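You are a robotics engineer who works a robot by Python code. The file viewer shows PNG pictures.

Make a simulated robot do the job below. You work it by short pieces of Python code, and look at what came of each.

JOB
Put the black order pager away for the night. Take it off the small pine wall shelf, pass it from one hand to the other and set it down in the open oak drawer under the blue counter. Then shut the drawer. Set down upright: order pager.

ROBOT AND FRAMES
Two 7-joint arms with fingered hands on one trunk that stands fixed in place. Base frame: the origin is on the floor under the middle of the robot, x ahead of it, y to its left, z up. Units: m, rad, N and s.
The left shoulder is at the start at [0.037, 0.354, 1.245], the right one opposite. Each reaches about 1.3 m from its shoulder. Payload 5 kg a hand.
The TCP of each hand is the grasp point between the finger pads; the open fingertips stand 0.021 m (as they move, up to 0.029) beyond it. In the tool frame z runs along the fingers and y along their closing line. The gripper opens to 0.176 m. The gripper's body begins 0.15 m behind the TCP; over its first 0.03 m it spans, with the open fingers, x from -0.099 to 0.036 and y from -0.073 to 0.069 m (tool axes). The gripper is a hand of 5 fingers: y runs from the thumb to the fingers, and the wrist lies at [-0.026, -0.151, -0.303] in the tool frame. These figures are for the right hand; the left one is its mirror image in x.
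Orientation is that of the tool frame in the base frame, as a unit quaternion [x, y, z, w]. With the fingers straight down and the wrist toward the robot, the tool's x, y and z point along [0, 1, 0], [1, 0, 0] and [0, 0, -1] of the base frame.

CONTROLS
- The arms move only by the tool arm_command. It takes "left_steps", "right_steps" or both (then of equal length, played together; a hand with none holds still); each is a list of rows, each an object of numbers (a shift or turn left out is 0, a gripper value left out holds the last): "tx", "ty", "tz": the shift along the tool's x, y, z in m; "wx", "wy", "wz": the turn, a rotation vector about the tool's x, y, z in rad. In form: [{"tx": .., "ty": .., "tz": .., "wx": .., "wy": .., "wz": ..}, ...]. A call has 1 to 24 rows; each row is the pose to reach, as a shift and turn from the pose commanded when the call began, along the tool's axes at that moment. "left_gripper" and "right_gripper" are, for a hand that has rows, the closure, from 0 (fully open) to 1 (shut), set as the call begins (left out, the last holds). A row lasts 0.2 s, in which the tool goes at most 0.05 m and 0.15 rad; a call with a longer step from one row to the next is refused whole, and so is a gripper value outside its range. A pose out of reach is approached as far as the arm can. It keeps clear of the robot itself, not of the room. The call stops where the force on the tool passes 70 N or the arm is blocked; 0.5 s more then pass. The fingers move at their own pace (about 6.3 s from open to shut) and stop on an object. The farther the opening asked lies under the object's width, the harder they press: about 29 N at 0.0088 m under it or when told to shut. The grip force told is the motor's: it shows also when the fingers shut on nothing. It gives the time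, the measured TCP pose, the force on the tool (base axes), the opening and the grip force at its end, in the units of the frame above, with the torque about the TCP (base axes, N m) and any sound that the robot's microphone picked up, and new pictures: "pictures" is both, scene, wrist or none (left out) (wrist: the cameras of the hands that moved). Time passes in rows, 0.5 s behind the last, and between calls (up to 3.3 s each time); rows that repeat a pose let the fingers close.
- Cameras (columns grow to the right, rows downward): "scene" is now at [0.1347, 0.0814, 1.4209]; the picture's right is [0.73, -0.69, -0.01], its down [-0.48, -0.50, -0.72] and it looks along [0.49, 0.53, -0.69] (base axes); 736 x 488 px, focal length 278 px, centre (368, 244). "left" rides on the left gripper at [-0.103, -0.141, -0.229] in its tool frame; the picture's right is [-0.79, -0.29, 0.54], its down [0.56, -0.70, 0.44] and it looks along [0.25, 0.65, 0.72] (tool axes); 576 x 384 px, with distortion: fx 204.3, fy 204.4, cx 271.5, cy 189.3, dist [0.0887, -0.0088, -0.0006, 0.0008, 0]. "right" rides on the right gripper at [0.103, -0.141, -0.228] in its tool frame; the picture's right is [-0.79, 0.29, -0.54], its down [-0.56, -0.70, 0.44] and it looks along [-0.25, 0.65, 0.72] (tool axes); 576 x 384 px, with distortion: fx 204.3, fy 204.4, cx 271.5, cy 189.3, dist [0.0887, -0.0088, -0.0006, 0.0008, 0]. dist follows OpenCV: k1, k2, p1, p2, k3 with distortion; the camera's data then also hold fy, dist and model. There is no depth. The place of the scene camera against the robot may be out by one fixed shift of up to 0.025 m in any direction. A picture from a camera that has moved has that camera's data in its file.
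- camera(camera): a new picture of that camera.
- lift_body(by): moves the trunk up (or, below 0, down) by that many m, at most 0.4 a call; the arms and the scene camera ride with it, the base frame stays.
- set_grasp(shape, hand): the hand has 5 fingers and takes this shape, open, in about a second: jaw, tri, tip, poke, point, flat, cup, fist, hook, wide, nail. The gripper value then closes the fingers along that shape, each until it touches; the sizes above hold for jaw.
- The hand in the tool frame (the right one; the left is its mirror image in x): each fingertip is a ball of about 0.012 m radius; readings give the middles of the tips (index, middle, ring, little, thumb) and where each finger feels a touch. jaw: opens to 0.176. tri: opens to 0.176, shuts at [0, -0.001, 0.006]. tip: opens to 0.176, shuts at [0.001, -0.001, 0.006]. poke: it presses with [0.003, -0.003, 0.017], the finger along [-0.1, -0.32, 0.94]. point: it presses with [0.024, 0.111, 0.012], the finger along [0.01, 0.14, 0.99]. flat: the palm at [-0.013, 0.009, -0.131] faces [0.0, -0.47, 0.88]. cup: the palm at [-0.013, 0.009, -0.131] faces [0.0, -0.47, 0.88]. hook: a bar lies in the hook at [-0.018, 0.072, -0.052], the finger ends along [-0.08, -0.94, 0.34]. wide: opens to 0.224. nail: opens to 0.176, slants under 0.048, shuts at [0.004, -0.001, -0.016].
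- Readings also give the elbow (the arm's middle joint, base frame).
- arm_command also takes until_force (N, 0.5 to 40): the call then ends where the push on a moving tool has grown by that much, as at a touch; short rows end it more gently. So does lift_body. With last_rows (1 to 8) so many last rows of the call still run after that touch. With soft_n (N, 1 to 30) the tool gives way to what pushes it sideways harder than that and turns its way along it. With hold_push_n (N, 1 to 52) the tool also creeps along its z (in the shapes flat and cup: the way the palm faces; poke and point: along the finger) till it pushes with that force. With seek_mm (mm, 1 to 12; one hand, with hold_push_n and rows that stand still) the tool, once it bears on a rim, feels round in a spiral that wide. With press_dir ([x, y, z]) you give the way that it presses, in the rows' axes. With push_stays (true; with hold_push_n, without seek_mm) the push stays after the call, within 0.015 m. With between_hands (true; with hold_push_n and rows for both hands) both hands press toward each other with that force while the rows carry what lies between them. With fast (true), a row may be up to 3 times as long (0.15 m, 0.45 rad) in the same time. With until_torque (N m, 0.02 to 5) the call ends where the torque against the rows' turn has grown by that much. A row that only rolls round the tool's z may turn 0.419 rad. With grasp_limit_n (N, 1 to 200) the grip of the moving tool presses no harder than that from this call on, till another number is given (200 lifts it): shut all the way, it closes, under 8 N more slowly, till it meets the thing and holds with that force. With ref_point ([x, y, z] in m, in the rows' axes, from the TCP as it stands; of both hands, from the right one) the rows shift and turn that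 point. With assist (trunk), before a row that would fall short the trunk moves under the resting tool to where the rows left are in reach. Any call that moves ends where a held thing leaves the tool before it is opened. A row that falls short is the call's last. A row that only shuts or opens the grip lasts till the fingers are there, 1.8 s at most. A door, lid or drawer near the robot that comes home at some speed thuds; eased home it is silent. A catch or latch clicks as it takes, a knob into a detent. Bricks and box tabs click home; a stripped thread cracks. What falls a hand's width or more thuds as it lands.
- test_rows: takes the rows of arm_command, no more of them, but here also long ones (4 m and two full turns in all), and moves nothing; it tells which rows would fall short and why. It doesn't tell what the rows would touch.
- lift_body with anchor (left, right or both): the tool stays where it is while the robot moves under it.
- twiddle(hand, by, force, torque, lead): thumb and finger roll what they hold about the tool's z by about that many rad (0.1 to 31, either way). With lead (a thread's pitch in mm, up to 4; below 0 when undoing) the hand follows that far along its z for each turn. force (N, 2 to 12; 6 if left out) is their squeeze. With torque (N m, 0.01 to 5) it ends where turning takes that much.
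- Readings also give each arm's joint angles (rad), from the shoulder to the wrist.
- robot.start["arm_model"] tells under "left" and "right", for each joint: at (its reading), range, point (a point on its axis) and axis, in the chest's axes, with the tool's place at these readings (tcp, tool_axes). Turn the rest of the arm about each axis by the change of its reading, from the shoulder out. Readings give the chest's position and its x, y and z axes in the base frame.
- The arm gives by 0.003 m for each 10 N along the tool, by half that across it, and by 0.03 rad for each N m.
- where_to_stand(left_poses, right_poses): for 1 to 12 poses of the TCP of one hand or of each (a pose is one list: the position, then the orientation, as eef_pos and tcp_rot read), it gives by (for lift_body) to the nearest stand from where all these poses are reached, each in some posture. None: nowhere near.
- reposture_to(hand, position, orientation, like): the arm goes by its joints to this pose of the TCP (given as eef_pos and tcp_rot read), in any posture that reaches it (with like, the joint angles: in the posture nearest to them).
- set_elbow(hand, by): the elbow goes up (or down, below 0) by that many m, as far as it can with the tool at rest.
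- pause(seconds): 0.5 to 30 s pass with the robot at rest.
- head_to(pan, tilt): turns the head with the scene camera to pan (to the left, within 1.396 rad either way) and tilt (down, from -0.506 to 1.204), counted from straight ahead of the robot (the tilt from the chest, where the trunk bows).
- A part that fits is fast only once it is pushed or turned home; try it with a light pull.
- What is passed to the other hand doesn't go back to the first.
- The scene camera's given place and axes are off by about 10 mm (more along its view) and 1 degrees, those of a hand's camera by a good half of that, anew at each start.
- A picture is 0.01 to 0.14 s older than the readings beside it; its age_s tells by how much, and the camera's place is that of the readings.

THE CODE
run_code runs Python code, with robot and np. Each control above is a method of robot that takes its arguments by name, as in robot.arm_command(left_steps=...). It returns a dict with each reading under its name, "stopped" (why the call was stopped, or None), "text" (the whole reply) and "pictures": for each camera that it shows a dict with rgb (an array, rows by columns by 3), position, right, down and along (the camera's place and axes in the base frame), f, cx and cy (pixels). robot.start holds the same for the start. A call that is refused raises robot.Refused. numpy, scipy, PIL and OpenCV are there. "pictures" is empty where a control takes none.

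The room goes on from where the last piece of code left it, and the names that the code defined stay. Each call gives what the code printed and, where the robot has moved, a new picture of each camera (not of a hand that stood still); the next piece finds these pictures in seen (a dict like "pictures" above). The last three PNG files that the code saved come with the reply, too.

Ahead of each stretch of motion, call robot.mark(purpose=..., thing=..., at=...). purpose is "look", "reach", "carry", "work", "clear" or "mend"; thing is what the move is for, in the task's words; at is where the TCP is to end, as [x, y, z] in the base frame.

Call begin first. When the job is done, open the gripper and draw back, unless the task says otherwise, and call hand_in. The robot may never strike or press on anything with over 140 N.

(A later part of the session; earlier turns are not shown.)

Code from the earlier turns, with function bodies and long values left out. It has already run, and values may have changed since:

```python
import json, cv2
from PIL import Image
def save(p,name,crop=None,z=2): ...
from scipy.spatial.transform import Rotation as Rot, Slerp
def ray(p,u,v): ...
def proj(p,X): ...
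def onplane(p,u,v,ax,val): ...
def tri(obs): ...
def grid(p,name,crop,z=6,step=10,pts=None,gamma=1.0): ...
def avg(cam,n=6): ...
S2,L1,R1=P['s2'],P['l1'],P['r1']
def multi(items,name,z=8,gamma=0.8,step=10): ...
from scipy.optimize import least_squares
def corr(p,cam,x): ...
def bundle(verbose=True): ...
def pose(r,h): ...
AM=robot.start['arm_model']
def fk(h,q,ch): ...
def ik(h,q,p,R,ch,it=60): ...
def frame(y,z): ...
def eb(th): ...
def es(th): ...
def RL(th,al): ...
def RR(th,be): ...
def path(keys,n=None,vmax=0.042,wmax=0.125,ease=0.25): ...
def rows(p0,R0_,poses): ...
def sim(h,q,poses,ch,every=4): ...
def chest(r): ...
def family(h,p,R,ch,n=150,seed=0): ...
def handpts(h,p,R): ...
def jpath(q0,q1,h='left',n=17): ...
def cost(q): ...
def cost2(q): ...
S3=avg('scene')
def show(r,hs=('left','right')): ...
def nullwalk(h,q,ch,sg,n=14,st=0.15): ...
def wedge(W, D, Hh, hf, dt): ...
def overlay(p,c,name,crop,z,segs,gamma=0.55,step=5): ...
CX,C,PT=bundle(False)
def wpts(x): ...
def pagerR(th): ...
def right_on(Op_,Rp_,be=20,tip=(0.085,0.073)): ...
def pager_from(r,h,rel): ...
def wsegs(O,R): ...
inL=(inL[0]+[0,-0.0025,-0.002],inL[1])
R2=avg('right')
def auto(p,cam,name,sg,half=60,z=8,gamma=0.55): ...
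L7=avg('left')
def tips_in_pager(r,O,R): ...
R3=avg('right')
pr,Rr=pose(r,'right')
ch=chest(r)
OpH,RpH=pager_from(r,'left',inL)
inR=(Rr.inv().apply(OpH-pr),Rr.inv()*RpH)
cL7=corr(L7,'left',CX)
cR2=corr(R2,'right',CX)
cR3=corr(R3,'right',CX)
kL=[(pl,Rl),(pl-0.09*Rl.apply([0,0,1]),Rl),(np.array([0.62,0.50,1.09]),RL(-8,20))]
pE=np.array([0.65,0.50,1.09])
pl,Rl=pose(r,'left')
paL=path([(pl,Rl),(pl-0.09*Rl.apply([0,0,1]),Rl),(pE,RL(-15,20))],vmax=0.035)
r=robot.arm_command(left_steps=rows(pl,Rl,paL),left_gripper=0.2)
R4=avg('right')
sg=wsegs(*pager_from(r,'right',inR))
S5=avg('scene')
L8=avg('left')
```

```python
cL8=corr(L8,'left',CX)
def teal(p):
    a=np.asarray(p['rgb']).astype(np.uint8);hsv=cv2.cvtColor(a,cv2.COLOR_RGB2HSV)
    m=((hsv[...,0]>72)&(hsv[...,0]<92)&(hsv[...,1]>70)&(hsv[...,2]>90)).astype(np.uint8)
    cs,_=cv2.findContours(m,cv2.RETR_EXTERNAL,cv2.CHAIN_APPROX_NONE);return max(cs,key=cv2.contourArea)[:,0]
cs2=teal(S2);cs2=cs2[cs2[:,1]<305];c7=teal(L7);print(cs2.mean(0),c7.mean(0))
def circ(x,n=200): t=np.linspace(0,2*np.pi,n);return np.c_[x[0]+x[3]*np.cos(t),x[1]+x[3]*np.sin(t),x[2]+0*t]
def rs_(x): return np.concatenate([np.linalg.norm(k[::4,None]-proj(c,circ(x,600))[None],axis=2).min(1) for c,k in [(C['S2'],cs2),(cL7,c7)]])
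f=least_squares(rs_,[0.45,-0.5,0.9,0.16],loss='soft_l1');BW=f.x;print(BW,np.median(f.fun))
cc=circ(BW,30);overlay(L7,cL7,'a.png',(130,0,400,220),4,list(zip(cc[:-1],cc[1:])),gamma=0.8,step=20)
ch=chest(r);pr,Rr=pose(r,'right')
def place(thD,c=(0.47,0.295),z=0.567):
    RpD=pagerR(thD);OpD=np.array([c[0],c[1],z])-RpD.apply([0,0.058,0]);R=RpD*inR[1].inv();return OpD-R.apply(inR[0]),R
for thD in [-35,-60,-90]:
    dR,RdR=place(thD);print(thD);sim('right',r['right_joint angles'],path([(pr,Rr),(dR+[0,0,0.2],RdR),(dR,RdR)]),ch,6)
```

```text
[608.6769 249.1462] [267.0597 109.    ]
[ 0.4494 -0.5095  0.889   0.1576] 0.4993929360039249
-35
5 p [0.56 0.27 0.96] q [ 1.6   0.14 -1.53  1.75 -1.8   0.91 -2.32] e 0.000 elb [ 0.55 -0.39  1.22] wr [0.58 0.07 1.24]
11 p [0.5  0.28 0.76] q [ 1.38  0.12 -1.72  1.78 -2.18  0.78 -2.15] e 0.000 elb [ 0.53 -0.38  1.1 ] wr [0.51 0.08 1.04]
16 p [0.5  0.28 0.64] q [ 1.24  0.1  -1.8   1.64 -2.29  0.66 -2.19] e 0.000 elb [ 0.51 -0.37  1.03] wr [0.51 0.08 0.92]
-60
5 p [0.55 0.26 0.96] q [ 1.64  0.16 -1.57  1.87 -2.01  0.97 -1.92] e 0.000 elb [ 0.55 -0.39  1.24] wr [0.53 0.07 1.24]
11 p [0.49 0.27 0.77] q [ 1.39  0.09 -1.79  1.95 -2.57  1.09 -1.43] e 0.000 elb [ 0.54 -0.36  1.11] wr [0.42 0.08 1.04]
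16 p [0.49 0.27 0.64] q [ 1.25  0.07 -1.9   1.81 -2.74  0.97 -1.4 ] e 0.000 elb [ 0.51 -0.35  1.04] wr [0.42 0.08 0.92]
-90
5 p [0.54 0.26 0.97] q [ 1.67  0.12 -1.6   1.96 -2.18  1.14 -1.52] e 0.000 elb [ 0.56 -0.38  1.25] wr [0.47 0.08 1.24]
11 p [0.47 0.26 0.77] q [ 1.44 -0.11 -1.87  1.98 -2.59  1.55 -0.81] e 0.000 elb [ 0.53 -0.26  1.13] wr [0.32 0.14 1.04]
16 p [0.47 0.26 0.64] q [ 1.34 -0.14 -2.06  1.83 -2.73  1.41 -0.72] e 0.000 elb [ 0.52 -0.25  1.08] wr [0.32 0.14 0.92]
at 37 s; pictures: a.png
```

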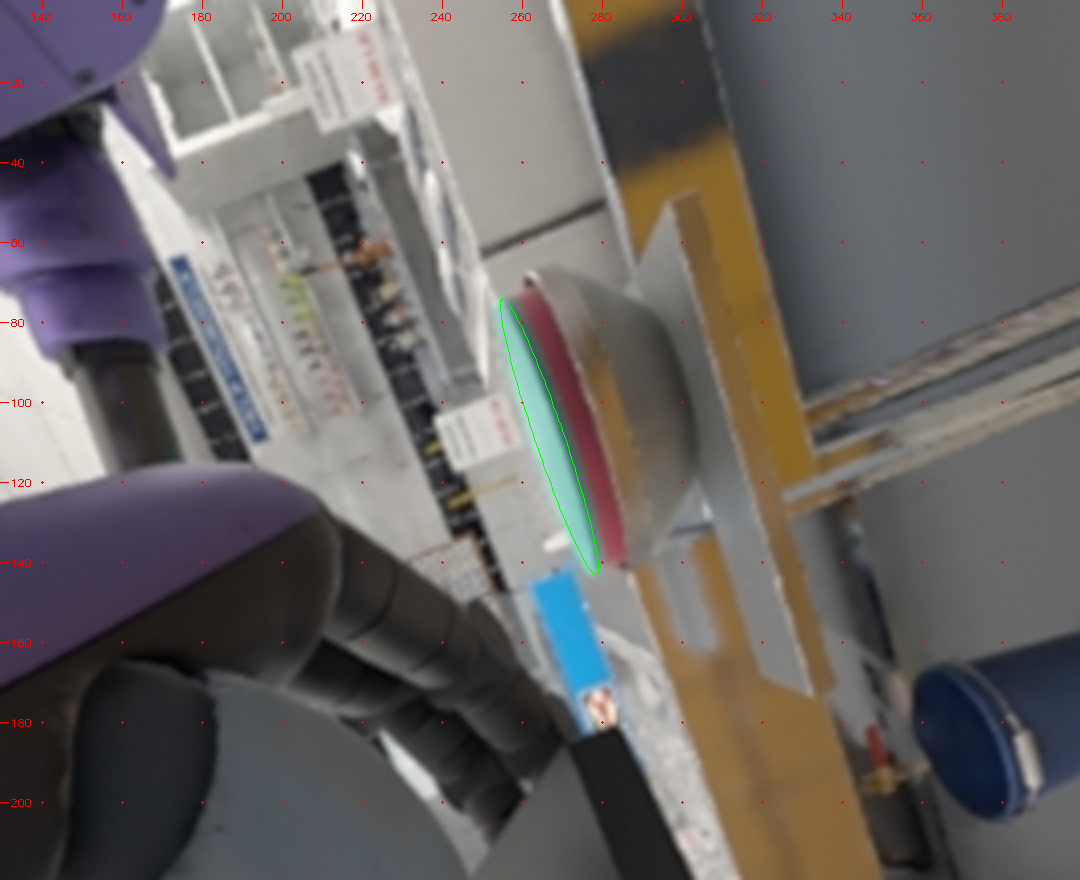

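```python
def sph(o):
    a=o/2
    return np.array([[.015,a+.012,.007,.012],[-.015,a+.012,.007,.012],[0,-a-.012,.005,.012],[.015,a*.8+.032,-.015,.015],[-.015,a*.8+.032,-.015,.015],[.015,a*.4+.058,-.05,.016],[-.015,a*.4+.058,-.05,.016],[.017,.04,-.115,.02],
      [.005,-a*.8-.035,-.025,.017],[.015,-.07-a*.2,-.07,.024],[.015,-.06,-.15,.027],[-.045,.03,-.06,.016],[-.075,.025,-.075,.016],[-.07,0,-.15,.03],[.103,-.141,-.228,.035],[-.026,-.151,-.303,.06]])
def dbox(Pn,lo,hi): return np.linalg.norm(np.maximum(0,np.maximum(np.array(lo)-Pn,Pn-np.array(hi))),axis=1)
def armclear(pts):
    seg=np.r_[np.linspace(pts[1],pts[3],8),np.linspace(pts[3],pts[5],8)]
    rr=np.maximum(0,np.linalg.norm(seg[:,:2]-BW[:2],axis=1)-0.18);d=np.hypot(rr,np.maximum(0,seg[:,2]-0.89))
    return min(d.min(),dbox(seg,[0.1,-0.7,0.7],[0.8,-0.305,0.737]).min())-0.07
rgR=np.array(AM['right']['range'])
def evalseq(q,poses):
    cl=9;mg=9;em=0
    for p,R in poses:
        q,e,pts=ik('right',q,p,R,ch,15);cl=min(cl,armclear(pts));mg=min(mg,np.minimum(q-rgR[:,0],rgR[:,1]-q).min());em=max(em,e)
    return q,cl,mg,em,pts
def Rpush(th,be,ga): return Rot.from_euler('x',np.radians(be))*Rot.from_euler('y',np.radians(ga))*RR(th,0)
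res=[]
for thD in [-45,-90]:
    dR,RdR=place(thD);qD,cl0,mg0,em0,_=evalseq(r['right_joint angles'],path([(pr,Rr),(dR+[0,0,0.2],RdR),(dR,RdR),(dR+[0,0,0.11],RdR)],ease=0.01));print(thD,cl0,mg0,em0)
    for th in [-30,-60,-90]:
      for be in [20,30,40]:
        for ga in [0,25,45]:
            R=Rpush(th,be,ga);S=sph(0.0);X=R.apply(S[:,:3]);lead=np.argmax(X[:,1]+S[:,3]);off=(X[:,1]+S[:,3]).max()
            pe=np.array([0.58,0.443-off,0.62]);cc_=(dbox(X+pe,[0,0.429,0.695],[2,1,0.74])-S[:,3]).min()
            q,cl,mg,em,pts=evalseq(qD,path([(dR+[0,0,0.11],RdR),(np.array([0.56,0.08,0.74]),R),(np.array([0.58,0.1-off,0.62]),R),(pe,R)],ease=0.01,vmax=0.06,wmax=0.2))
            res.append((thD,th,be,ga,int(lead),round(cc_,3),round(cl,3),round(mg,2),round(em,3)))
for x in res:
    if x[5]>0.008 and x[8]<0.005: print([float(v) for v in x])
```

```text
-45 0.05952313934103662 0.3341730560704108 5.4732873838071385e-05
-90 0.13814923126878872 0.1316094400055121 7.819432912482335e-05
[-45.0, -60.0, 20.0, 25.0, 5.0, 0.011, 0.017, 0.23, 0.0]
[-45.0, -60.0, 20.0, 45.0, 5.0, 0.009, 0.008, 0.08, 0.0]
[-45.0, -60.0, 30.0, 25.0, 5.0, 0.014, -0.01, 0.29, 0.0]
[-45.0, -60.0, 40.0, 25.0, 3.0, 0.012, -0.006, 0.23, 0.0]
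[-45.0, -90.0, 20.0, 25.0, 14.0, 0.02, 0.04, 0.12, 0.0]
[-45.0, -90.0, 30.0, 25.0, 0.0, 0.026, 0.005, 0.2, 0.0]
[-45.0, -90.0, 30.0, 45.0, 3.0, 0.018, 0.025, 0.06, 0.0]
[-45.0, -90.0, 40.0, 25.0, 0.0, 0.037, -0.034, 0.29, 0.0]
[-45.0, -90.0, 40.0, 45.0, 3.0, 0.027, -0.012, 0.15, 0.0]
[-90.0, -60.0, 20.0, 25.0, 5.0, 0.011, 0.073, 0.11, 0.0]
[-90.0, -60.0, 20.0, 45.0, 5.0, 0.009, 0.025, 0.07, 0.0]
[-90.0, -60.0, 30.0, 25.0, 5.0, 0.014, 0.024, 0.12, 0.0]
[-90.0, -60.0, 40.0, 25.0, 3.0, 0.012, -0.036, 0.01, 0.0]
[-90.0, -60.0, 40.0, 45.0, 5.0, 0.025, 0.035, 0.0, 0.0]
[-90.0, -90.0, 20.0, 0.0, 14.0, 0.026, 0.081, 0.0, 0.003]
[-90.0, -90.0, 20.0, 25.0, 14.0, 0.02, 0.073, 0.1, 0.0]
[-90.0, -90.0, 30.0, 25.0, 0.0, 0.026, 0.041, 0.17, 0.0]
[-90.0, -90.0, 30.0, 45.0, 3.0, 0.018, 0.041, 0.05, 0.0]
[-90.0, -90.0, 40.0, 25.0, 0.0, 0.037, 0.008, 0.24, 0.0]
[-90.0, -90.0, 40.0, 45.0, 3.0, 0.027, 0.007, 0.14, 0.0]
at 37 s; pictures: none, as the robot has not moved
```

```python
ch0=chest(r);ch=ch0
dR,RdR=place(-90,(0.48,0.30));qD,cl0,mg0,em0,_=evalseq(r['right_joint angles'],path([(pr,Rr),(dR+[0,0,0.2],RdR),(dR,RdR)],ease=0.01));print(qD,cl0,mg0)
ch=(ch0[0]+[0,0,0.15],ch0[1])
for th,be,ga in [(-90,30,10),(-90,30,25),(-90,35,15),(-90,35,25),(-90,40,25),(-75,35,25),(-75,35,10)]:
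    R=Rpush(th,be,ga);S=sph(0.0);X=R.apply(S[:,:3]);lead=np.argmax(X[:,1]+S[:,3]);off=(X[:,1]+S[:,3]).max()
    pe=np.array([0.59,0.443-off,0.62]);cc_=(dbox(X+pe,[0,0.429,0.695],[2,1,0.74])-S[:,3]).min()
    q,cl,mg,em,pts=evalseq(qD,path([(dR+[0,0,0.15],RdR),(np.array([0.57,0.1,0.74]),R),(np.array([0.59,0.11-off,0.62]),R),(pe,R)],ease=0.01))
    print(th,be,ga,lead,np.round([cc_,cl,mg,em],3),np.round(q,2))
ch=ch0
above=dR+[0,0,0.15]
pa=path([(pr,Rr),(dR+[0.02,0,0.24],Slerp([0,1],Rot.concatenate([Rr,RdR]))(0.88)),(above,RdR)])
t=robot.test_rows(right_steps=rows(pr,Rr,pa+[(dR-[0,0,0.02],RdR)]))['text'];print(len(pa),t)
assert t.startswith('every')
robot.mark(purpose='carry',thing='order pager',at=dR.tolist())
r=robot.arm_command(right_steps=rows(pr,Rr,pa))
show(r,['right'])
R5=avg('right');S6=avg('scene');sg=wsegs(*pager_from(r,'right',inR));auto(R5,'right','a.png',sg,80,6);save(R5,'b.png',None,2)
```

```text
[ 1.3424 -0.1428 -2.0507  1.809  -2.7266  1.3981 -0.7385] 0.13812912548005876 0.13569505049720743
-90 30 10 0 [ 0.019 -0.018  0.     0.017] [ 0.93 -0.27 -1.8   0.95 -2.79  0.72 -1.21]
-90 30 25 0 [0.026 0.104 0.005 0.   ] [ 1.16 -0.4  -2.2   0.74 -1.76  0.41 -1.67]
-90 35 15 0 [0.029 0.027 0.    0.   ] [ 1.08 -0.29 -2.06  0.93 -2.6   0.49 -1.02]
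-90 35 25 0 [0.033 0.08  0.    0.   ] [ 1.21 -0.4  -2.36  0.77 -1.65  0.23 -1.59]
-90 40 25 0 [0.037 0.051 0.    0.04 ] [ 1.25 -0.4  -2.57  0.8  -2.1   0.02 -0.92]
-75 35 25 3 [0.024 0.044 0.    0.004] [ 1.21 -0.4  -2.49  0.75 -2.83 -0.04 -0.53]
-75 35 10 0 [ 0.014 -0.044  0.     0.047] [ 0.59 -0.21 -1.23  0.97 -2.86  0.49 -1.98]
12 every row is in reach
right fingertips at the last pose, as now bent (base frame): [[0.529, 0.284, 0.623], [0.529, 0.255, 0.614], [0.474, 0.187, 0.717], [0.471, 0.164, 0.718], [0.429, 0.27, 0.62]]
t 40.0 stopped None
  right_eef_pos [0.4813, 0.268, 0.7951]
  right_tcp_rot [0.696, 0.697, 0.121, -0.122]
  right_wrist_force [0.8, 0.1, 0.6]
  right_torque [-0.06, 0.03, 0.03]
  right_opening 0.0722
  right_grip_force 29.2
  right_shape tri
  right_fingertips [[0.0148, 0.0478, 0.0071], [-0.0156, 0.0477, 0.0064], [-0.0443, -0.0071, -0.1138], [-0.0651, -0.0096, -0.1229], [0.0017, -0.0518, 0.0051]]
  right_touch [[0.0158, 0.0391, 0.0072], [-0.0152, 0.0383, 0.0055], None, None, [-0.0003, -0.0416, 0.0049]]
  right_joint angles [1.281, -0.066, -1.698, 1.976, -2.672, 1.653, -1.025]
  right_elbow [0.4979, -0.2829, 1.0651]
  right joints allow a turn about the tool's z of [5.236, -2.793]
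  trunk travel left (down, up) [-0.404, 0.397]
  chest position [0.0352, 0.0002, 1.2445]
at 40 s; pictures: scene, right, a.png, b.png
```

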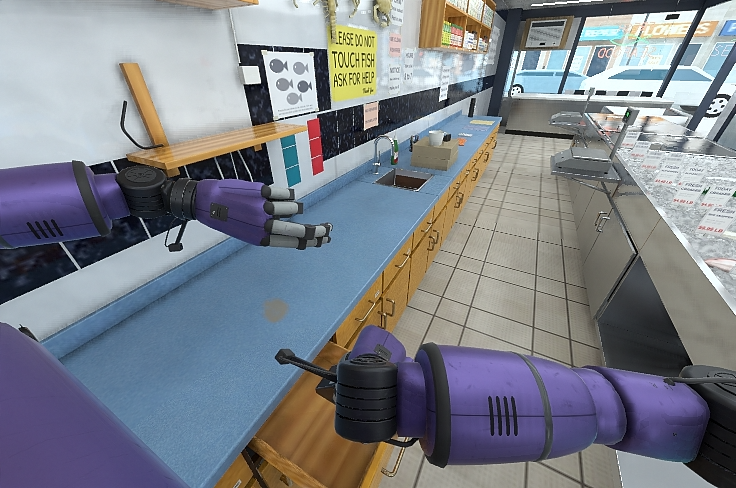

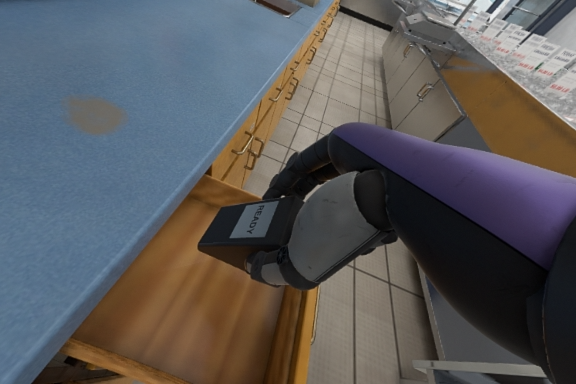

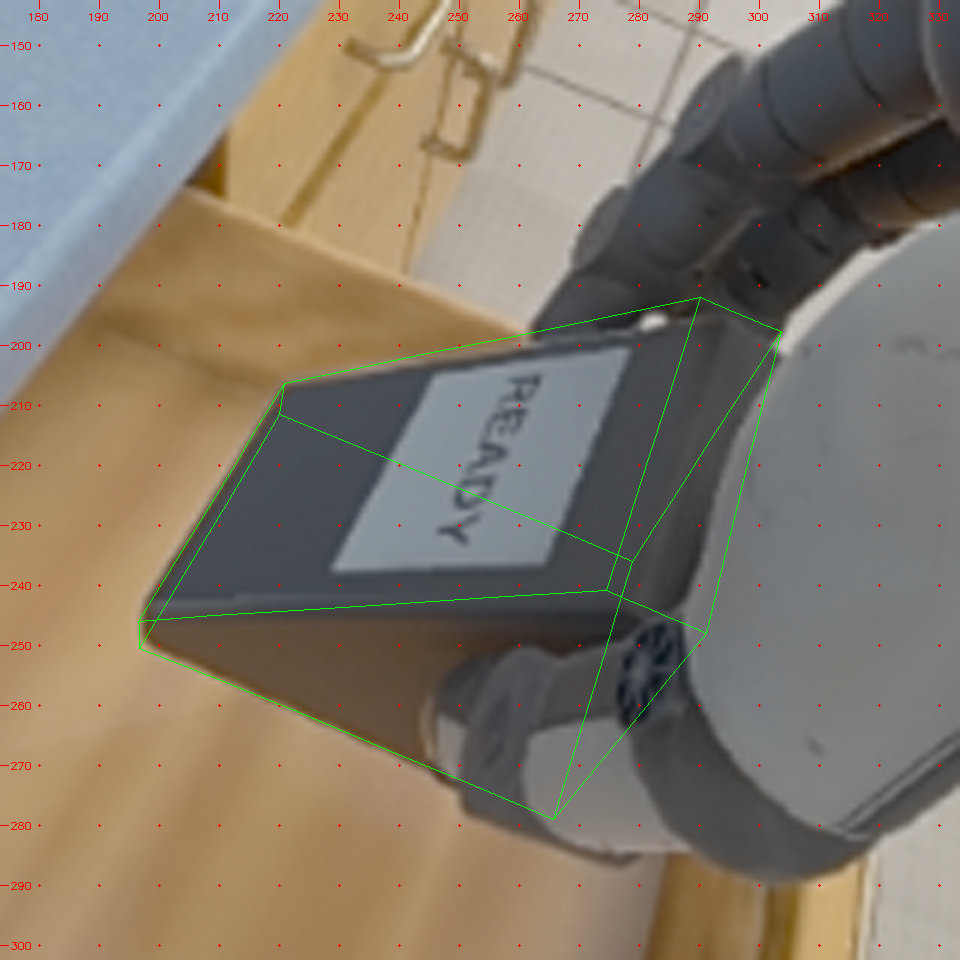

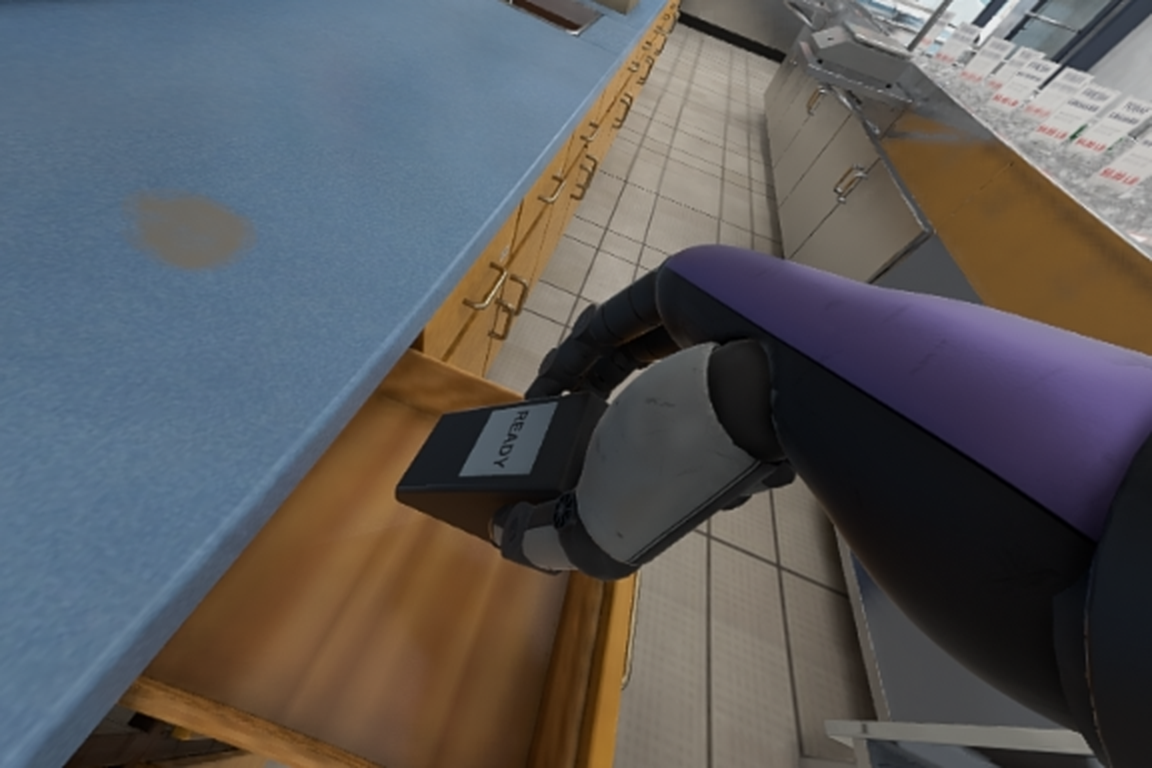

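```python
pr,Rr=pose(r,'right');dR,RdR=place(-90,(0.48,0.33))
pa=path([(pr,Rr),(dR+[0,0,0.075],RdR),(dR+[0,0,0.02],RdR)],vmax=0.028)
t=robot.test_rows(right_steps=rows(pr,Rr,pa+[(dR-[0,0,0.025],RdR)]))['text'];print(len(pa),t)
assert t.startswith('every')
robot.mark(purpose='carry',thing='order pager',at=dR.tolist())
r=robot.arm_command(right_steps=rows(pr,Rr,pa))
print(r['right_eef_pos'],r['right_wrist_force'],r['right_elbow'],r['stopped'])
assert r['stopped'] is None and np.linalg.norm(r['right_wrist_force'])<6 and r['right_elbow'][2]>0.98
pr,Rr=pose(r,'right')
r=robot.arm_command(right_steps=rows(pr,Rr,[(pr-[0,0,0.003*(i+1)],Rr) for i in range(16)]),until_force=3.5)
show(r,['right'])
print('pager',pager_from(r,'right',inR)[0],pager_from(r,'right',inR)[1].apply([0,0,1]))
R6=avg('right');sg=wsegs(*pager_from(r,'right',inR));auto(R6,'right','a.png',sg,80,6);save(R6,'b.png',None,2)
```

```text
7 every row is in reach
right fingertips at the last pose, as now bent (base frame): [[0.529, 0.314, 0.616], [0.529, 0.285, 0.606], [0.473, 0.217, 0.709], [0.47, 0.195, 0.71], [0.429, 0.3, 0.612]]
[0.4815, 0.2978, 0.6607] [-0.7, 0.5, 0.4] [0.4559, -0.267, 0.9839] None
t 45.1 stopped stopped in row 11 (right hand): the force on the tool changed by as much as was asked; the commanded pose now lies on the row's line, as far along as the tool got
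  right_eef_pos [0.4812, 0.2976, 0.6372]
  right_tcp_rot [0.697, 0.696, 0.122, -0.119]
  right_wrist_force [-0.1, 0.8, 1.1]
  right_torque [-0.13, 0.15, -0.04]
  right_opening 0.072
  right_grip_force 29.0
  right_shape tri
  right_fingertips [[0.0148, 0.0478, 0.0071], [-0.0156, 0.0466, 0.0068], [-0.0443, -0.0071, -0.1138], [-0.0651, -0.0096, -0.1229], [0.001, -0.052, 0.0055]]
  right_touch [[0.0152, 0.0391, 0.0073], [-0.0151, 0.0377, 0.0057], None, None, [0.0009, -0.0427, 0.0053]]
  right_joint angles [1.114, -0.113, -1.864, 1.731, -2.866, 1.471, -0.988]
  right_elbow [0.4605, -0.2635, 0.9931]
  right joints allow a turn about the tool's z of [0.873, -0.349]
  trunk travel left (down, up) [-0.404, 0.397]
  chest position [0.0349, 0.0001, 1.2449]
  stopped in row 11 (right hand) the force on the tool changed by as much as was asked; the commanded pose now lies on the row's line, as far along as the tool got
pager [0.4813 0.3871 0.5616] [0.     0.0038 1.    ]
at 45 s; pictures: scene, right, a.png, b.png
```

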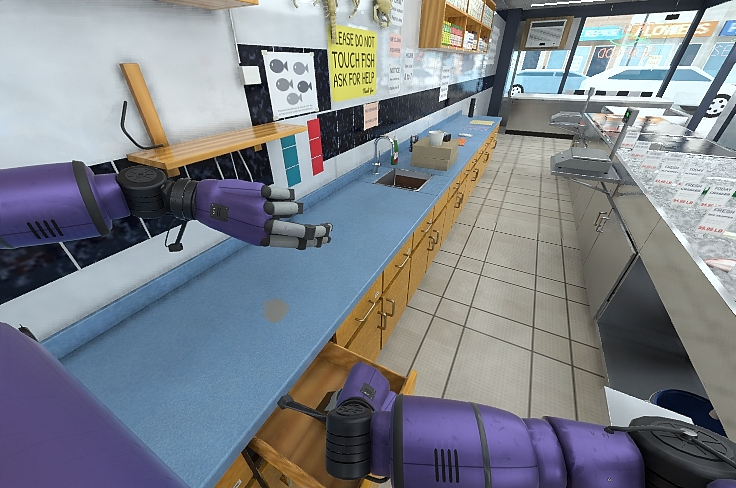

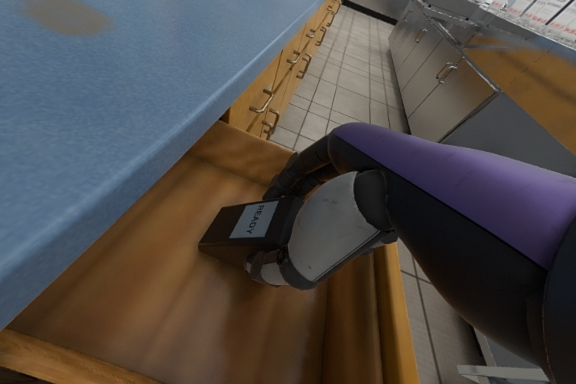

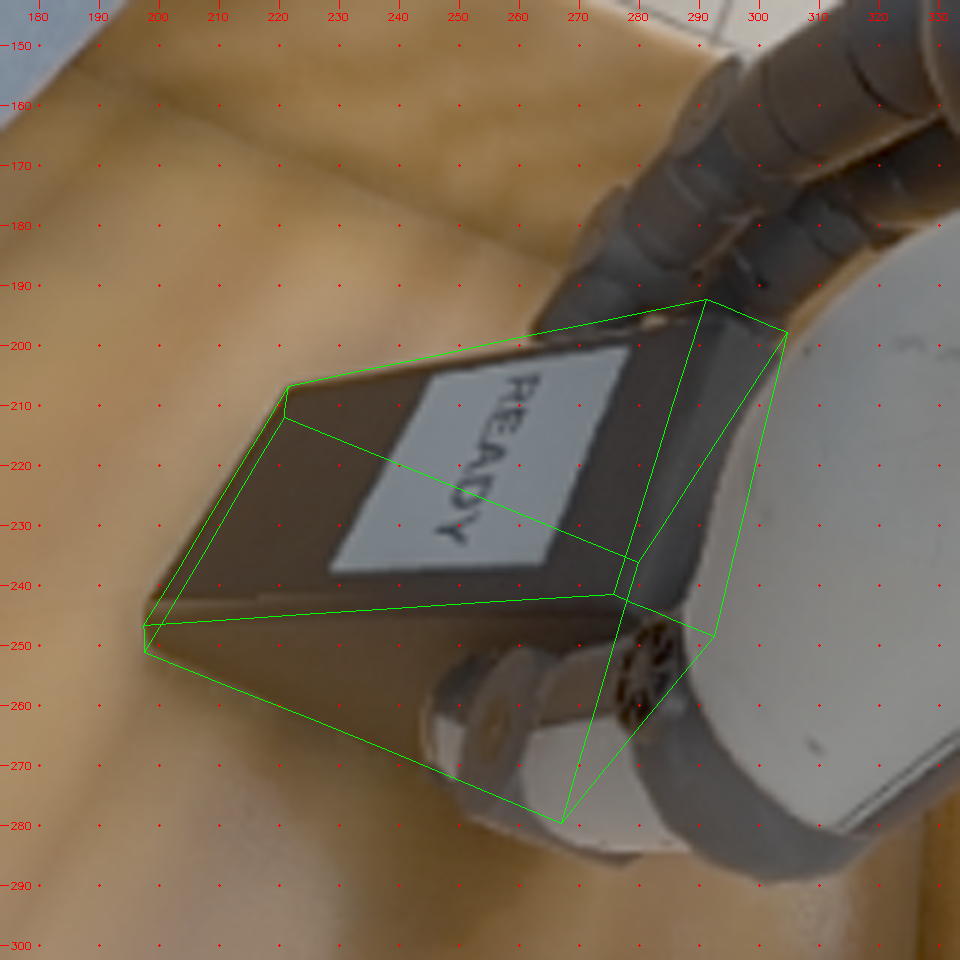

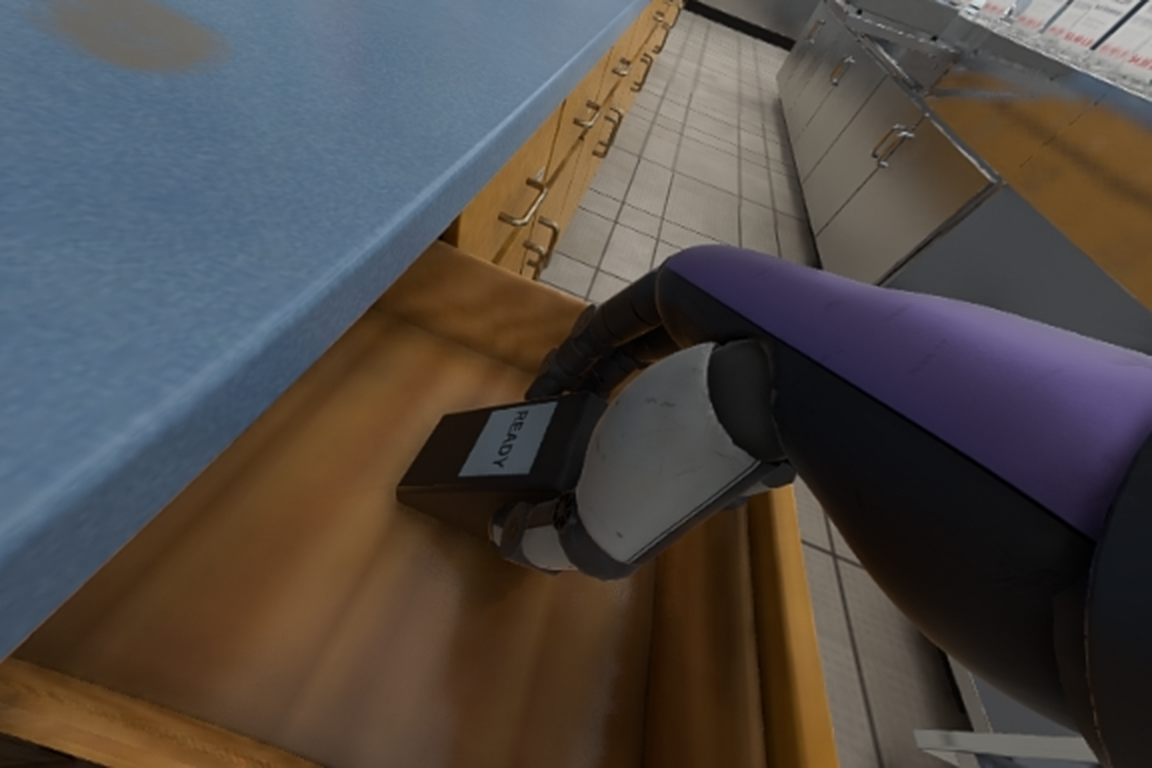

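```python
cR4,cR5,cR6=[corr(p,'right',CX) for p in (R4,R5,R6)]
multi([(R6,(170,105,300,200)),(R5,(175,150,285,225))],'a.png',6,gamma=0.6)
def ortho(p,c,z,xs,ys):
    X,Y=np.meshgrid(xs,ys,indexing='ij');uv=proj(c,np.c_[X.ravel(),Y.ravel(),np.full(X.size,z)]).reshape(*X.shape,2).astype(np.float32)
    return cv2.remap(np.asarray(p['rgb'],np.float32),uv[...,0],uv[...,1],cv2.INTER_LINEAR)
xs=np.arange(0.27,0.67,0.001);ys=np.arange(0.13,0.5,0.001)
im=np.concatenate([ortho(p,c,0.5616,xs,ys) for p,c in [(R4,cR4),(R5,cR5),(R6,cR6),(S3,C['S3'])]],1)
im=(255*(im/255)**0.7).astype(np.uint8);Image.fromarray(im).save('b.png')
grid(R4,'c.png',(0,220,230,384),6,10,gamma=0.7)
```

```text
at 45 s; pictures: a.png, b.png, c.png
```

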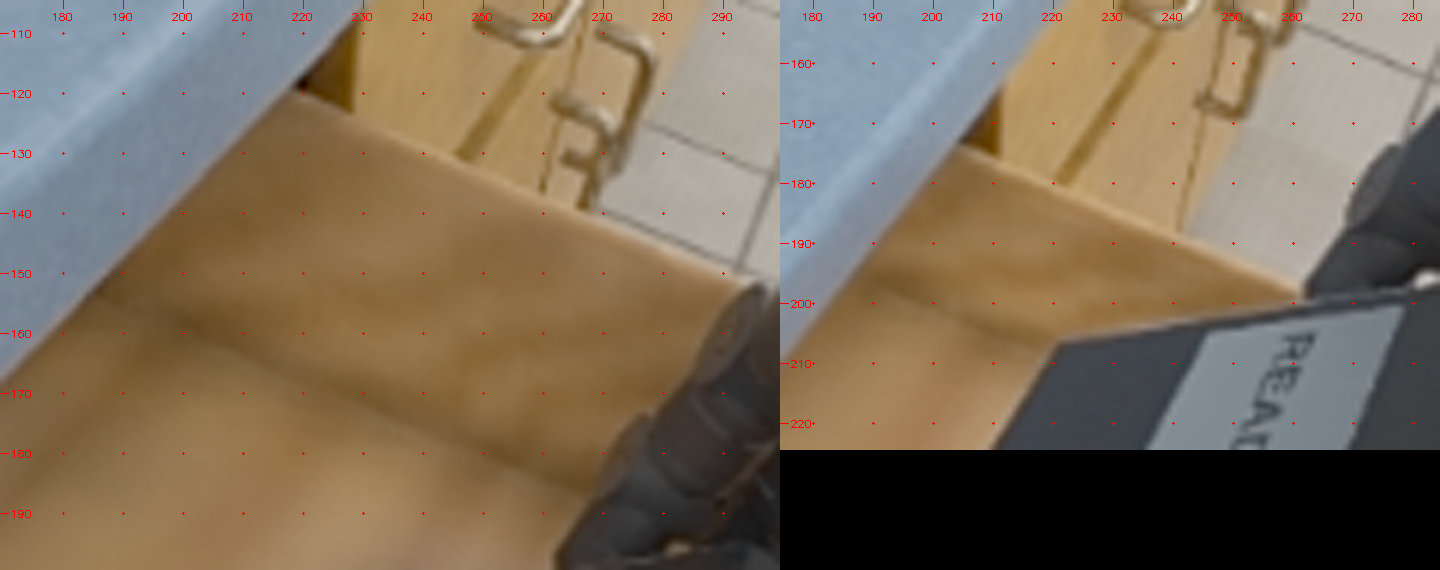

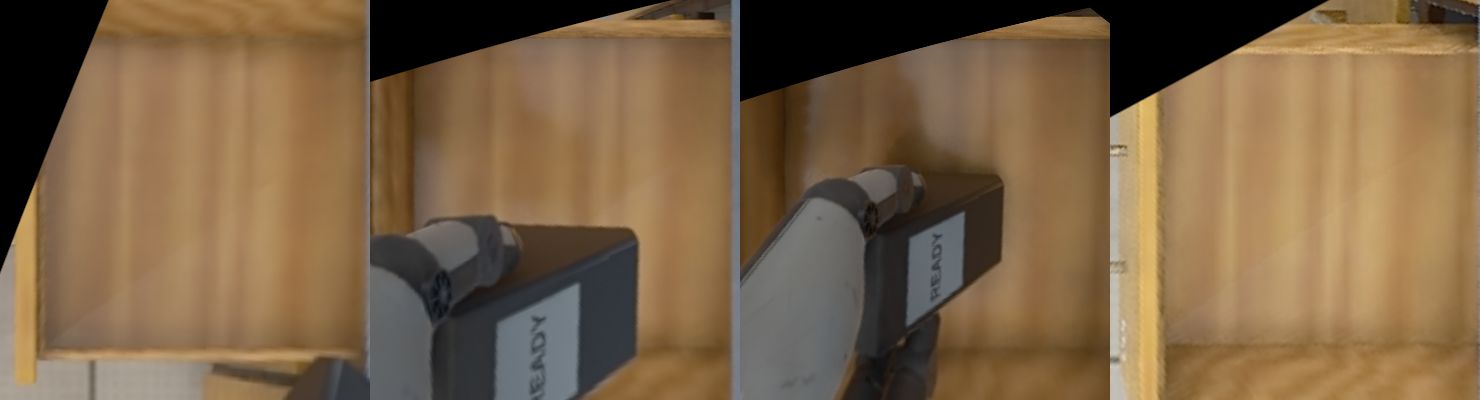

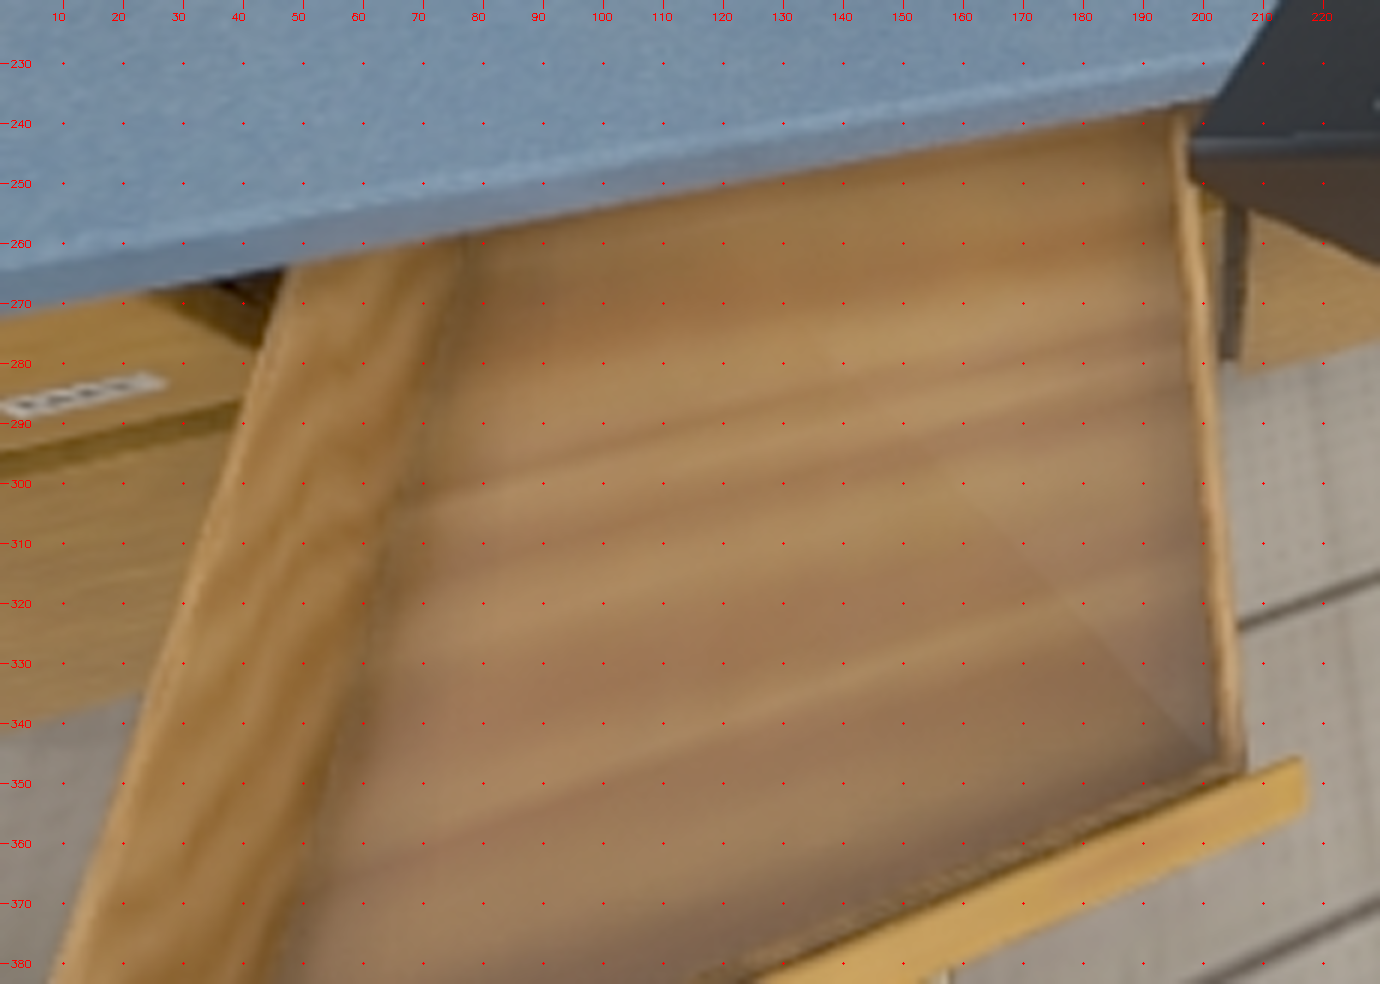

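```python
def ik(h,q,p,R,ch,it=60):
    q=np.array(q,float);rg=np.array(AM[h]['range'])
    for k in range(it):
        p0,R0_,pts,axs=fk(h,q,ch)
        e=np.r_[p-p0,0.3*(R*R0_.inv()).as_rotvec()]
        if np.linalg.norm(e)<1e-4:break
        J=np.r_[np.cross(axs,p0-pts).T,0.3*axs.T];w=np.ones(7)
        for _ in range(3):
            W=np.diag(w);dq=W@J.T@np.linalg.solve(J@W@J.T+1e-4*np.eye(6),e)
            b=((q<=rg[:,0]+1e-6)&(dq<0))|((q>=rg[:,1]-1e-6)&(dq>0))
            if not b.any():break
            w[b]=0
        q=np.clip(q+dq*min(1,0.2/max(1e-9,np.abs(dq).max())),rg[:,0],rg[:,1])
    return q,np.linalg.norm(e),pts
ch=chest(r)
qh=[1.656,0.091,-1.388,1.36,-1.518,1.033,-2.733];ph,Rh=fk('right',qh,ch)[:2];d0,Rd0=place(-90,(0.48,0.30))
q=evalseq(qh,path([(ph,Rh),(d0+[0.02,0,0.24],Slerp([0,1],Rot.concatenate([Rh,Rd0]))(0.88)),(d0+[0,0,0.15],Rd0)]))[0];print(q)
pr,Rr=pose(r,'right');print(evalseq(q,path([(d0+[0,0,0.15],Rd0),(pr,Rr)]))[0],r['right_joint angles'])
qn=np.array(r['right_joint angles'])
nullwalk('right',qn,ch,-1,5)
out=[]
for th0,be0,ga0 in [(-90,5,0),(-90,5,20),(-70,5,0),(-70,5,20),(-90,15,20),(-70,0,10),(-50,0,0),(-80,10,15),(-90,10,30)]:
  for th1,be1,ga1 in [(-90,30,20),(-75,33,20),(-90,30,30)]:
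    R0_,R1_=Rpush(th0,be0,ga0),Rpush(th1,be1,ga1);tip=np.array([.015,.012,.007])
    ks=[(pr,Rr),(pr+[0,-0.01,0.09],Rr),(np.array([0.57,0.12,0.745])-R0_.apply(tip),R0_),(np.array([0.595,0.10,0.64])-R0_.apply(tip),R0_),(np.array([0.595,0.431,0.63])-R1_.apply(tip),R1_)]
    q,cl,mg,em,pts=evalseq(qn,path(ks,ease=0.01));print((th0,be0,ga0),(th1,be1,ga1),np.round([cl,em],3),np.round(q,2))
```

```text
[ 1.4689 -0.1095 -1.8324  1.9717 -2.5531  1.5492 -0.8371]
[ 1.298  -0.1839 -2.0168  1.731  -2.7275  1.3991 -0.7903] [1.114, -0.113, -1.864, 1.731, -2.866, 1.471, -0.988]
[ 1.19 -0.14 -1.93  1.73 -2.81  1.44 -0.9 ] 0.000 [ 0.488 -0.251  1.014]
[ 1.27 -0.17 -1.99  1.73 -2.75  1.41 -0.82] 0.000 [ 0.5   -0.236  1.047]
[ 1.35 -0.21 -2.06  1.73 -2.69  1.38 -0.74] 0.000 [ 0.509 -0.22   1.081]
[ 1.42 -0.25 -2.12  1.73 -2.64  1.34 -0.65] 0.000 [ 0.514 -0.201  1.115]
[ 1.49 -0.3  -2.18  1.73 -2.59  1.29 -0.57] 0.000 [ 0.514 -0.18   1.149]
(-90, 5, 0) (-90, 30, 20) [0.045 0.   ] [ 1.13 -0.19 -1.66  1.22 -2.38  0.9  -1.46]
(-90, 5, 0) (-75, 33, 20) [0.04 0.  ] [ 1.16 -0.12 -1.77  1.24 -2.39  0.58 -1.58]
(-90, 5, 0) (-90, 30, 30) [0.053 0.   ] [ 1.14 -0.22 -1.61  1.07 -2.05  0.86 -1.77]
(-90, 5, 20) (-90, 30, 20) [0.024 0.   ] [ 1.06 -0.18 -1.58  1.22 -2.44  0.94 -1.52]
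(-90, 5, 20) (-75, 33, 20) [0.006 0.   ] [ 1.05 -0.11 -1.6   1.24 -2.42  0.67 -1.74]
(-90, 5, 20) (-90, 30, 30) [0.03 0.  ] [ 1.08 -0.22 -1.52  1.07 -2.13  0.92 -1.81]
(-70, 5, 0) (-90, 30, 20) [0.057 0.   ] [ 1.15 -0.19 -1.69  1.22 -2.37  0.88 -1.44]
(-70, 5, 0) (-75, 33, 20) [0.048 0.   ] [ 1.17 -0.12 -1.78  1.24 -2.38  0.58 -1.57]
(-70, 5, 0) (-90, 30, 30) [0.062 0.   ] [ 1.18 -0.22 -1.67  1.07 -2.    0.83 -1.75]
(-70, 5, 20) (-90, 30, 20) [0.036 0.   ] [ 1.09 -0.18 -1.61  1.22 -2.41  0.92 -1.49]
(-70, 5, 20) (-75, 33, 20) [0.014 0.   ] [ 1.06 -0.11 -1.62  1.24 -2.42  0.66 -1.73]
(-70, 5, 20) (-90, 30, 30) [0.05 0.  ] [ 1.13 -0.22 -1.59  1.07 -2.07  0.88 -1.78]
(-90, 15, 20) (-90, 30, 20) [0.023 0.   ] [ 1.08 -0.18 -1.6   1.22 -2.42  0.93 -1.5 ]
(-90, 15, 20) (-75, 33, 20) [0.007 0.   ] [ 1.07 -0.11 -1.63  1.24 -2.42  0.66 -1.71]
(-90, 15, 20) (-90, 30, 30) [0.032 0.   ] [ 1.11 -0.22 -1.56  1.07 -2.09  0.89 -1.79]
(-70, 0, 10) (-90, 30, 20) [0.042 0.   ] [ 1.1  -0.19 -1.62  1.22 -2.41  0.92 -1.48]
(-70, 0, 10) (-75, 33, 20) [0.026 0.   ] [ 1.09 -0.11 -1.66  1.24 -2.41  0.64 -1.68]
(-70, 0, 10) (-90, 30, 30) [0.057 0.   ] [ 1.13 -0.22 -1.59  1.07 -2.07  0.88 -1.78]
(-50, 0, 0) (-90, 30, 20) [0.061 0.   ] [ 1.14 -0.19 -1.68  1.22 -2.37  0.88 -1.44]
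(-50, 0, 0) (-75, 33, 20) [0.049 0.   ] [ 1.14 -0.12 -1.73  1.24 -2.39  0.6  -1.62]
(-50, 0, 0) (-90, 30, 30) [0.061 0.   ] [ 1.2  -0.22 -1.7   1.07 -1.98  0.81 -1.74]
(-80, 10, 15) (-90, 30, 20) [0.034 0.   ] [ 1.1  -0.19 -1.62  1.22 -2.41  0.92 -1.48]
(-80, 10, 15) (-75, 33, 20) [0.018 0.   ] [ 1.09 -0.11 -1.66  1.24 -2.41  0.64 -1.68]
(-80, 10, 15) (-90, 30, 30) [0.045 0.   ] [ 1.13 -0.22 -1.59  1.07 -2.07  0.87 -1.78]
(-90, 10, 30) (-90, 30, 20) [0.02 0.  ] [ 1.06 -0.18 -1.57  1.22 -2.44  0.94 -1.52]
(-90, 10, 30) (-75, 33, 20) [-0.004  0.   ] [ 1.02 -0.11 -1.56  1.24 -2.44  0.69 -1.78]
(-90, 10, 30) (-90, 30, 30) [0.026 0.   ] [ 1.08 -0.22 -1.52  1.07 -2.13  0.92 -1.81]
at 45 s; pictures: none, as the robot has not moved
```

```python
ch0=chest(r);tip=np.array([.015,.012,.007])
for lift in [0.07,0.10]:
  ch=(ch0[0]+[0,0,lift],ch0[1])
  for a0 in [(-90,5,0),(-70,5,0),(-70,5,15),(-75,10,15)]:
    for a1 in [(-90,30,20),(-75,33,20),(-80,33,15)]:
      for xp in [0.585]:
        R0_,R1_=Rpush(*a0),Rpush(*a1)
        ks=[(pr+[0,0,lift],Rr),(np.array([xp-0.02,0.12,0.735])-R0_.apply(tip),R0_),(np.array([xp,0.11,0.65])-R0_.apply(tip),R0_),(np.array([xp,0.431,0.64])-R1_.apply(tip),R1_)]
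        q,cl,mg,em,pts=evalseq(qn,path(ks,ease=0.01));print(lift,a0,a1,np.round([cl,em],3),np.round(q,2),np.round(pts[3],2))
ch=ch0
for nm,uv in [('post far',(399,427)),('post near',(381,469)),('bar',(401,452))]: print(nm,onplane(C['S3'],*uv,2,0.612))
```

```text
0.07 (-90, 5, 0) (-90, 30, 20) [0.092 0.   ] [ 1.09 -0.21 -1.75  1.14 -2.4   0.8  -1.42] [ 0.46 -0.21  1.05]
0.07 (-90, 5, 0) (-75, 33, 20) [0.084 0.   ] [ 1.14 -0.16 -1.88  1.15 -2.43  0.48 -1.49] [ 0.47 -0.24  1.07]
0.07 (-90, 5, 0) (-80, 33, 15) [0.081 0.   ] [ 1.09 -0.15 -1.82  1.21 -2.66  0.64 -1.3 ] [ 0.46 -0.24  1.04]
0.07 (-70, 5, 0) (-90, 30, 20) [0.103 0.   ] [ 1.12 -0.22 -1.78  1.14 -2.38  0.78 -1.39] [ 0.46 -0.21  1.06]
0.07 (-70, 5, 0) (-75, 33, 20) [0.093 0.   ] [ 1.16 -0.16 -1.9   1.15 -2.43  0.47 -1.47] [ 0.48 -0.24  1.07]
0.07 (-70, 5, 0) (-80, 33, 15) [0.086 0.   ] [ 1.09 -0.16 -1.82  1.21 -2.66  0.64 -1.3 ] [ 0.46 -0.24  1.05]
0.07 (-70, 5, 15) (-90, 30, 20) [0.099 0.   ] [ 1.08 -0.21 -1.73  1.14 -2.41  0.81 -1.44] [ 0.46 -0.21  1.05]
0.07 (-70, 5, 15) (-75, 33, 20) [0.082 0.   ] [ 1.07 -0.14 -1.77  1.15 -2.44  0.53 -1.62] [ 0.46 -0.25  1.04]
0.07 (-70, 5, 15) (-80, 33, 15) [0.071 0.   ] [ 1.02 -0.14 -1.73  1.21 -2.67  0.68 -1.41] [ 0.45 -0.25  1.02]
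0.07 (-75, 10, 15) (-90, 30, 20) [0.092 0.   ] [ 1.09 -0.21 -1.74  1.14 -2.41  0.8  -1.43] [ 0.46 -0.21  1.05]
0.07 (-75, 10, 15) (-75, 33, 20) [0.077 0.   ] [ 1.09 -0.14 -1.79  1.15 -2.43  0.52 -1.59] [ 0.46 -0.25  1.04]
0.07 (-75, 10, 15) (-80, 33, 15) [0.07 0.  ] [ 1.03 -0.14 -1.75  1.21 -2.67  0.67 -1.39] [ 0.45 -0.25  1.02]
0.1 (-90, 5, 0) (-90, 30, 20) [0.106 0.   ] [ 1.07 -0.23 -1.78  1.07 -2.4   0.74 -1.43] [ 0.45 -0.2   1.07]
0.1 (-90, 5, 0) (-75, 33, 20) [0.098 0.   ] [ 1.13 -0.19 -1.93  1.08 -2.43  0.41 -1.47] [ 0.47 -0.23  1.09]
0.1 (-90, 5, 0) (-80, 33, 15) [0.095 0.   ] [ 1.07 -0.18 -1.86  1.15 -2.67  0.59 -1.28] [ 0.45 -0.23  1.07]
0.1 (-70, 5, 0) (-90, 30, 20) [0.114 0.   ] [ 1.1  -0.24 -1.82  1.07 -2.38  0.72 -1.4 ] [ 0.46 -0.2   1.08]
0.1 (-70, 5, 0) (-75, 33, 20) [0.104 0.   ] [ 1.14 -0.19 -1.95  1.08 -2.43  0.41 -1.44] [ 0.47 -0.23  1.09]
0.1 (-70, 5, 0) (-80, 33, 15) [0.101 0.   ] [ 1.07 -0.18 -1.86  1.15 -2.67  0.59 -1.28] [ 0.45 -0.23  1.07]
0.1 (-70, 5, 15) (-90, 30, 20) [0.115 0.   ] [ 1.06 -0.23 -1.76  1.07 -2.41  0.75 -1.44] [ 0.45 -0.21  1.07]
0.1 (-70, 5, 15) (-75, 33, 20) [0.098 0.   ] [ 1.05 -0.17 -1.81  1.08 -2.43  0.47 -1.62] [ 0.45 -0.24  1.06]
0.1 (-70, 5, 15) (-80, 33, 15) [0.09 0.  ] [ 1.   -0.16 -1.75  1.15 -2.69  0.62 -1.4 ] [ 0.44 -0.24  1.04]
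0.1 (-75, 10, 15) (-90, 30, 20) [0.107 0.   ] [ 1.07 -0.23 -1.77  1.07 -2.41  0.75 -1.43] [ 0.45 -0.21  1.07]
0.1 (-75, 10, 15) (-75, 33, 20) [0.093 0.   ] [ 1.07 -0.17 -1.84  1.08 -2.43  0.46 -1.58] [ 0.46 -0.24  1.07]
0.1 (-75, 10, 15) (-80, 33, 15) [0.086 0.   ] [ 1.01 -0.16 -1.77  1.15 -2.68  0.62 -1.38] [ 0.44 -0.24  1.05]
post far [0.5122 0.1383 0.612 ]
post near [0.4049 0.1404 0.612 ]
bar [0.4608 0.1111 0.612 ]
at 45 s; pictures: none, as the robot has not moved
```

```python
pr,Rr=pose(r,'right');OpD,RpD=pager_from(r,'right',inR)
robot.mark(purpose='clear',thing='order pager',at=(pr+[0,0,0.11]).tolist())
r=robot.arm_command(right_steps=[{}],right_gripper=0.38)
print(r['right_opening'],r.get('right_touch'),r['right_wrist_force'],r['right_eef_pos'],r['stopped'],r.get('sound'))
assert r['right_opening']>0.095
R7=avg('right');auto(R7,'right','a.png',wsegs(OpD,RpD),80,6)
r=robot.lift_body(by=0.11)
show(r)
R8=avg('right');auto(R8,'right','b.png',wsegs(OpD,RpD),80,6)
```

```text
0.1086 None [-0.8, 0.8, -0.4] [0.4811, 0.2978, 0.6372] None None
t 49.3 stopped None
  left_eef_pos [0.649, 0.4999, 1.1977]
  left_tcp_rot [0.813, -0.104, 0.568, 0.073]
  left_wrist_force [0.8, 0.3, 0.1]
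  left_torque [-0.04, 0.0, -0.05]
  left_opening 0.1408
  left_grip_force 0.0
  left_shape tri
  left_fingertips [[-0.0153, 0.0829, 0.0071], [0.0151, 0.0838, 0.0067], [0.0424, -0.0117, -0.097], [0.0634, -0.0139, -0.1082], [0.0003, -0.0842, 0.0049]]
  left_joint angles [1.375, 1.78, -1.433, 2.154, 2.779, -0.571, -2.679]
  left_elbow [-0.0393, 0.8482, 1.3793]
  right_eef_pos [0.4803, 0.298, 0.7455]
  right_tcp_rot [0.697, 0.697, 0.124, -0.12]
  right_wrist_force [-0.3, 0.6, -0.6]
  right_torque [0.0, 0.01, 0.01]
  right_opening 0.1087
  right_grip_force 0.0
  right_shape tri
  right_fingertips [[0.0152, 0.0661, 0.0075], [-0.0144, 0.0671, 0.006], [-0.0443, -0.012, -0.0968], [-0.0632, -0.0143, -0.1077], [0.0001, -0.0694, 0.0044]]
  right_joint angles [1.271, -0.185, -2.035, 1.719, -2.724, 1.372, -0.773]
  right_elbow [0.4807, -0.2297, 1.1836]
  trunk travel left (down, up) [-0.514, 0.287]
  chest position [0.0263, 0.001, 1.3558]
at 49 s; pictures: scene, right, left, a.png, b.png
```

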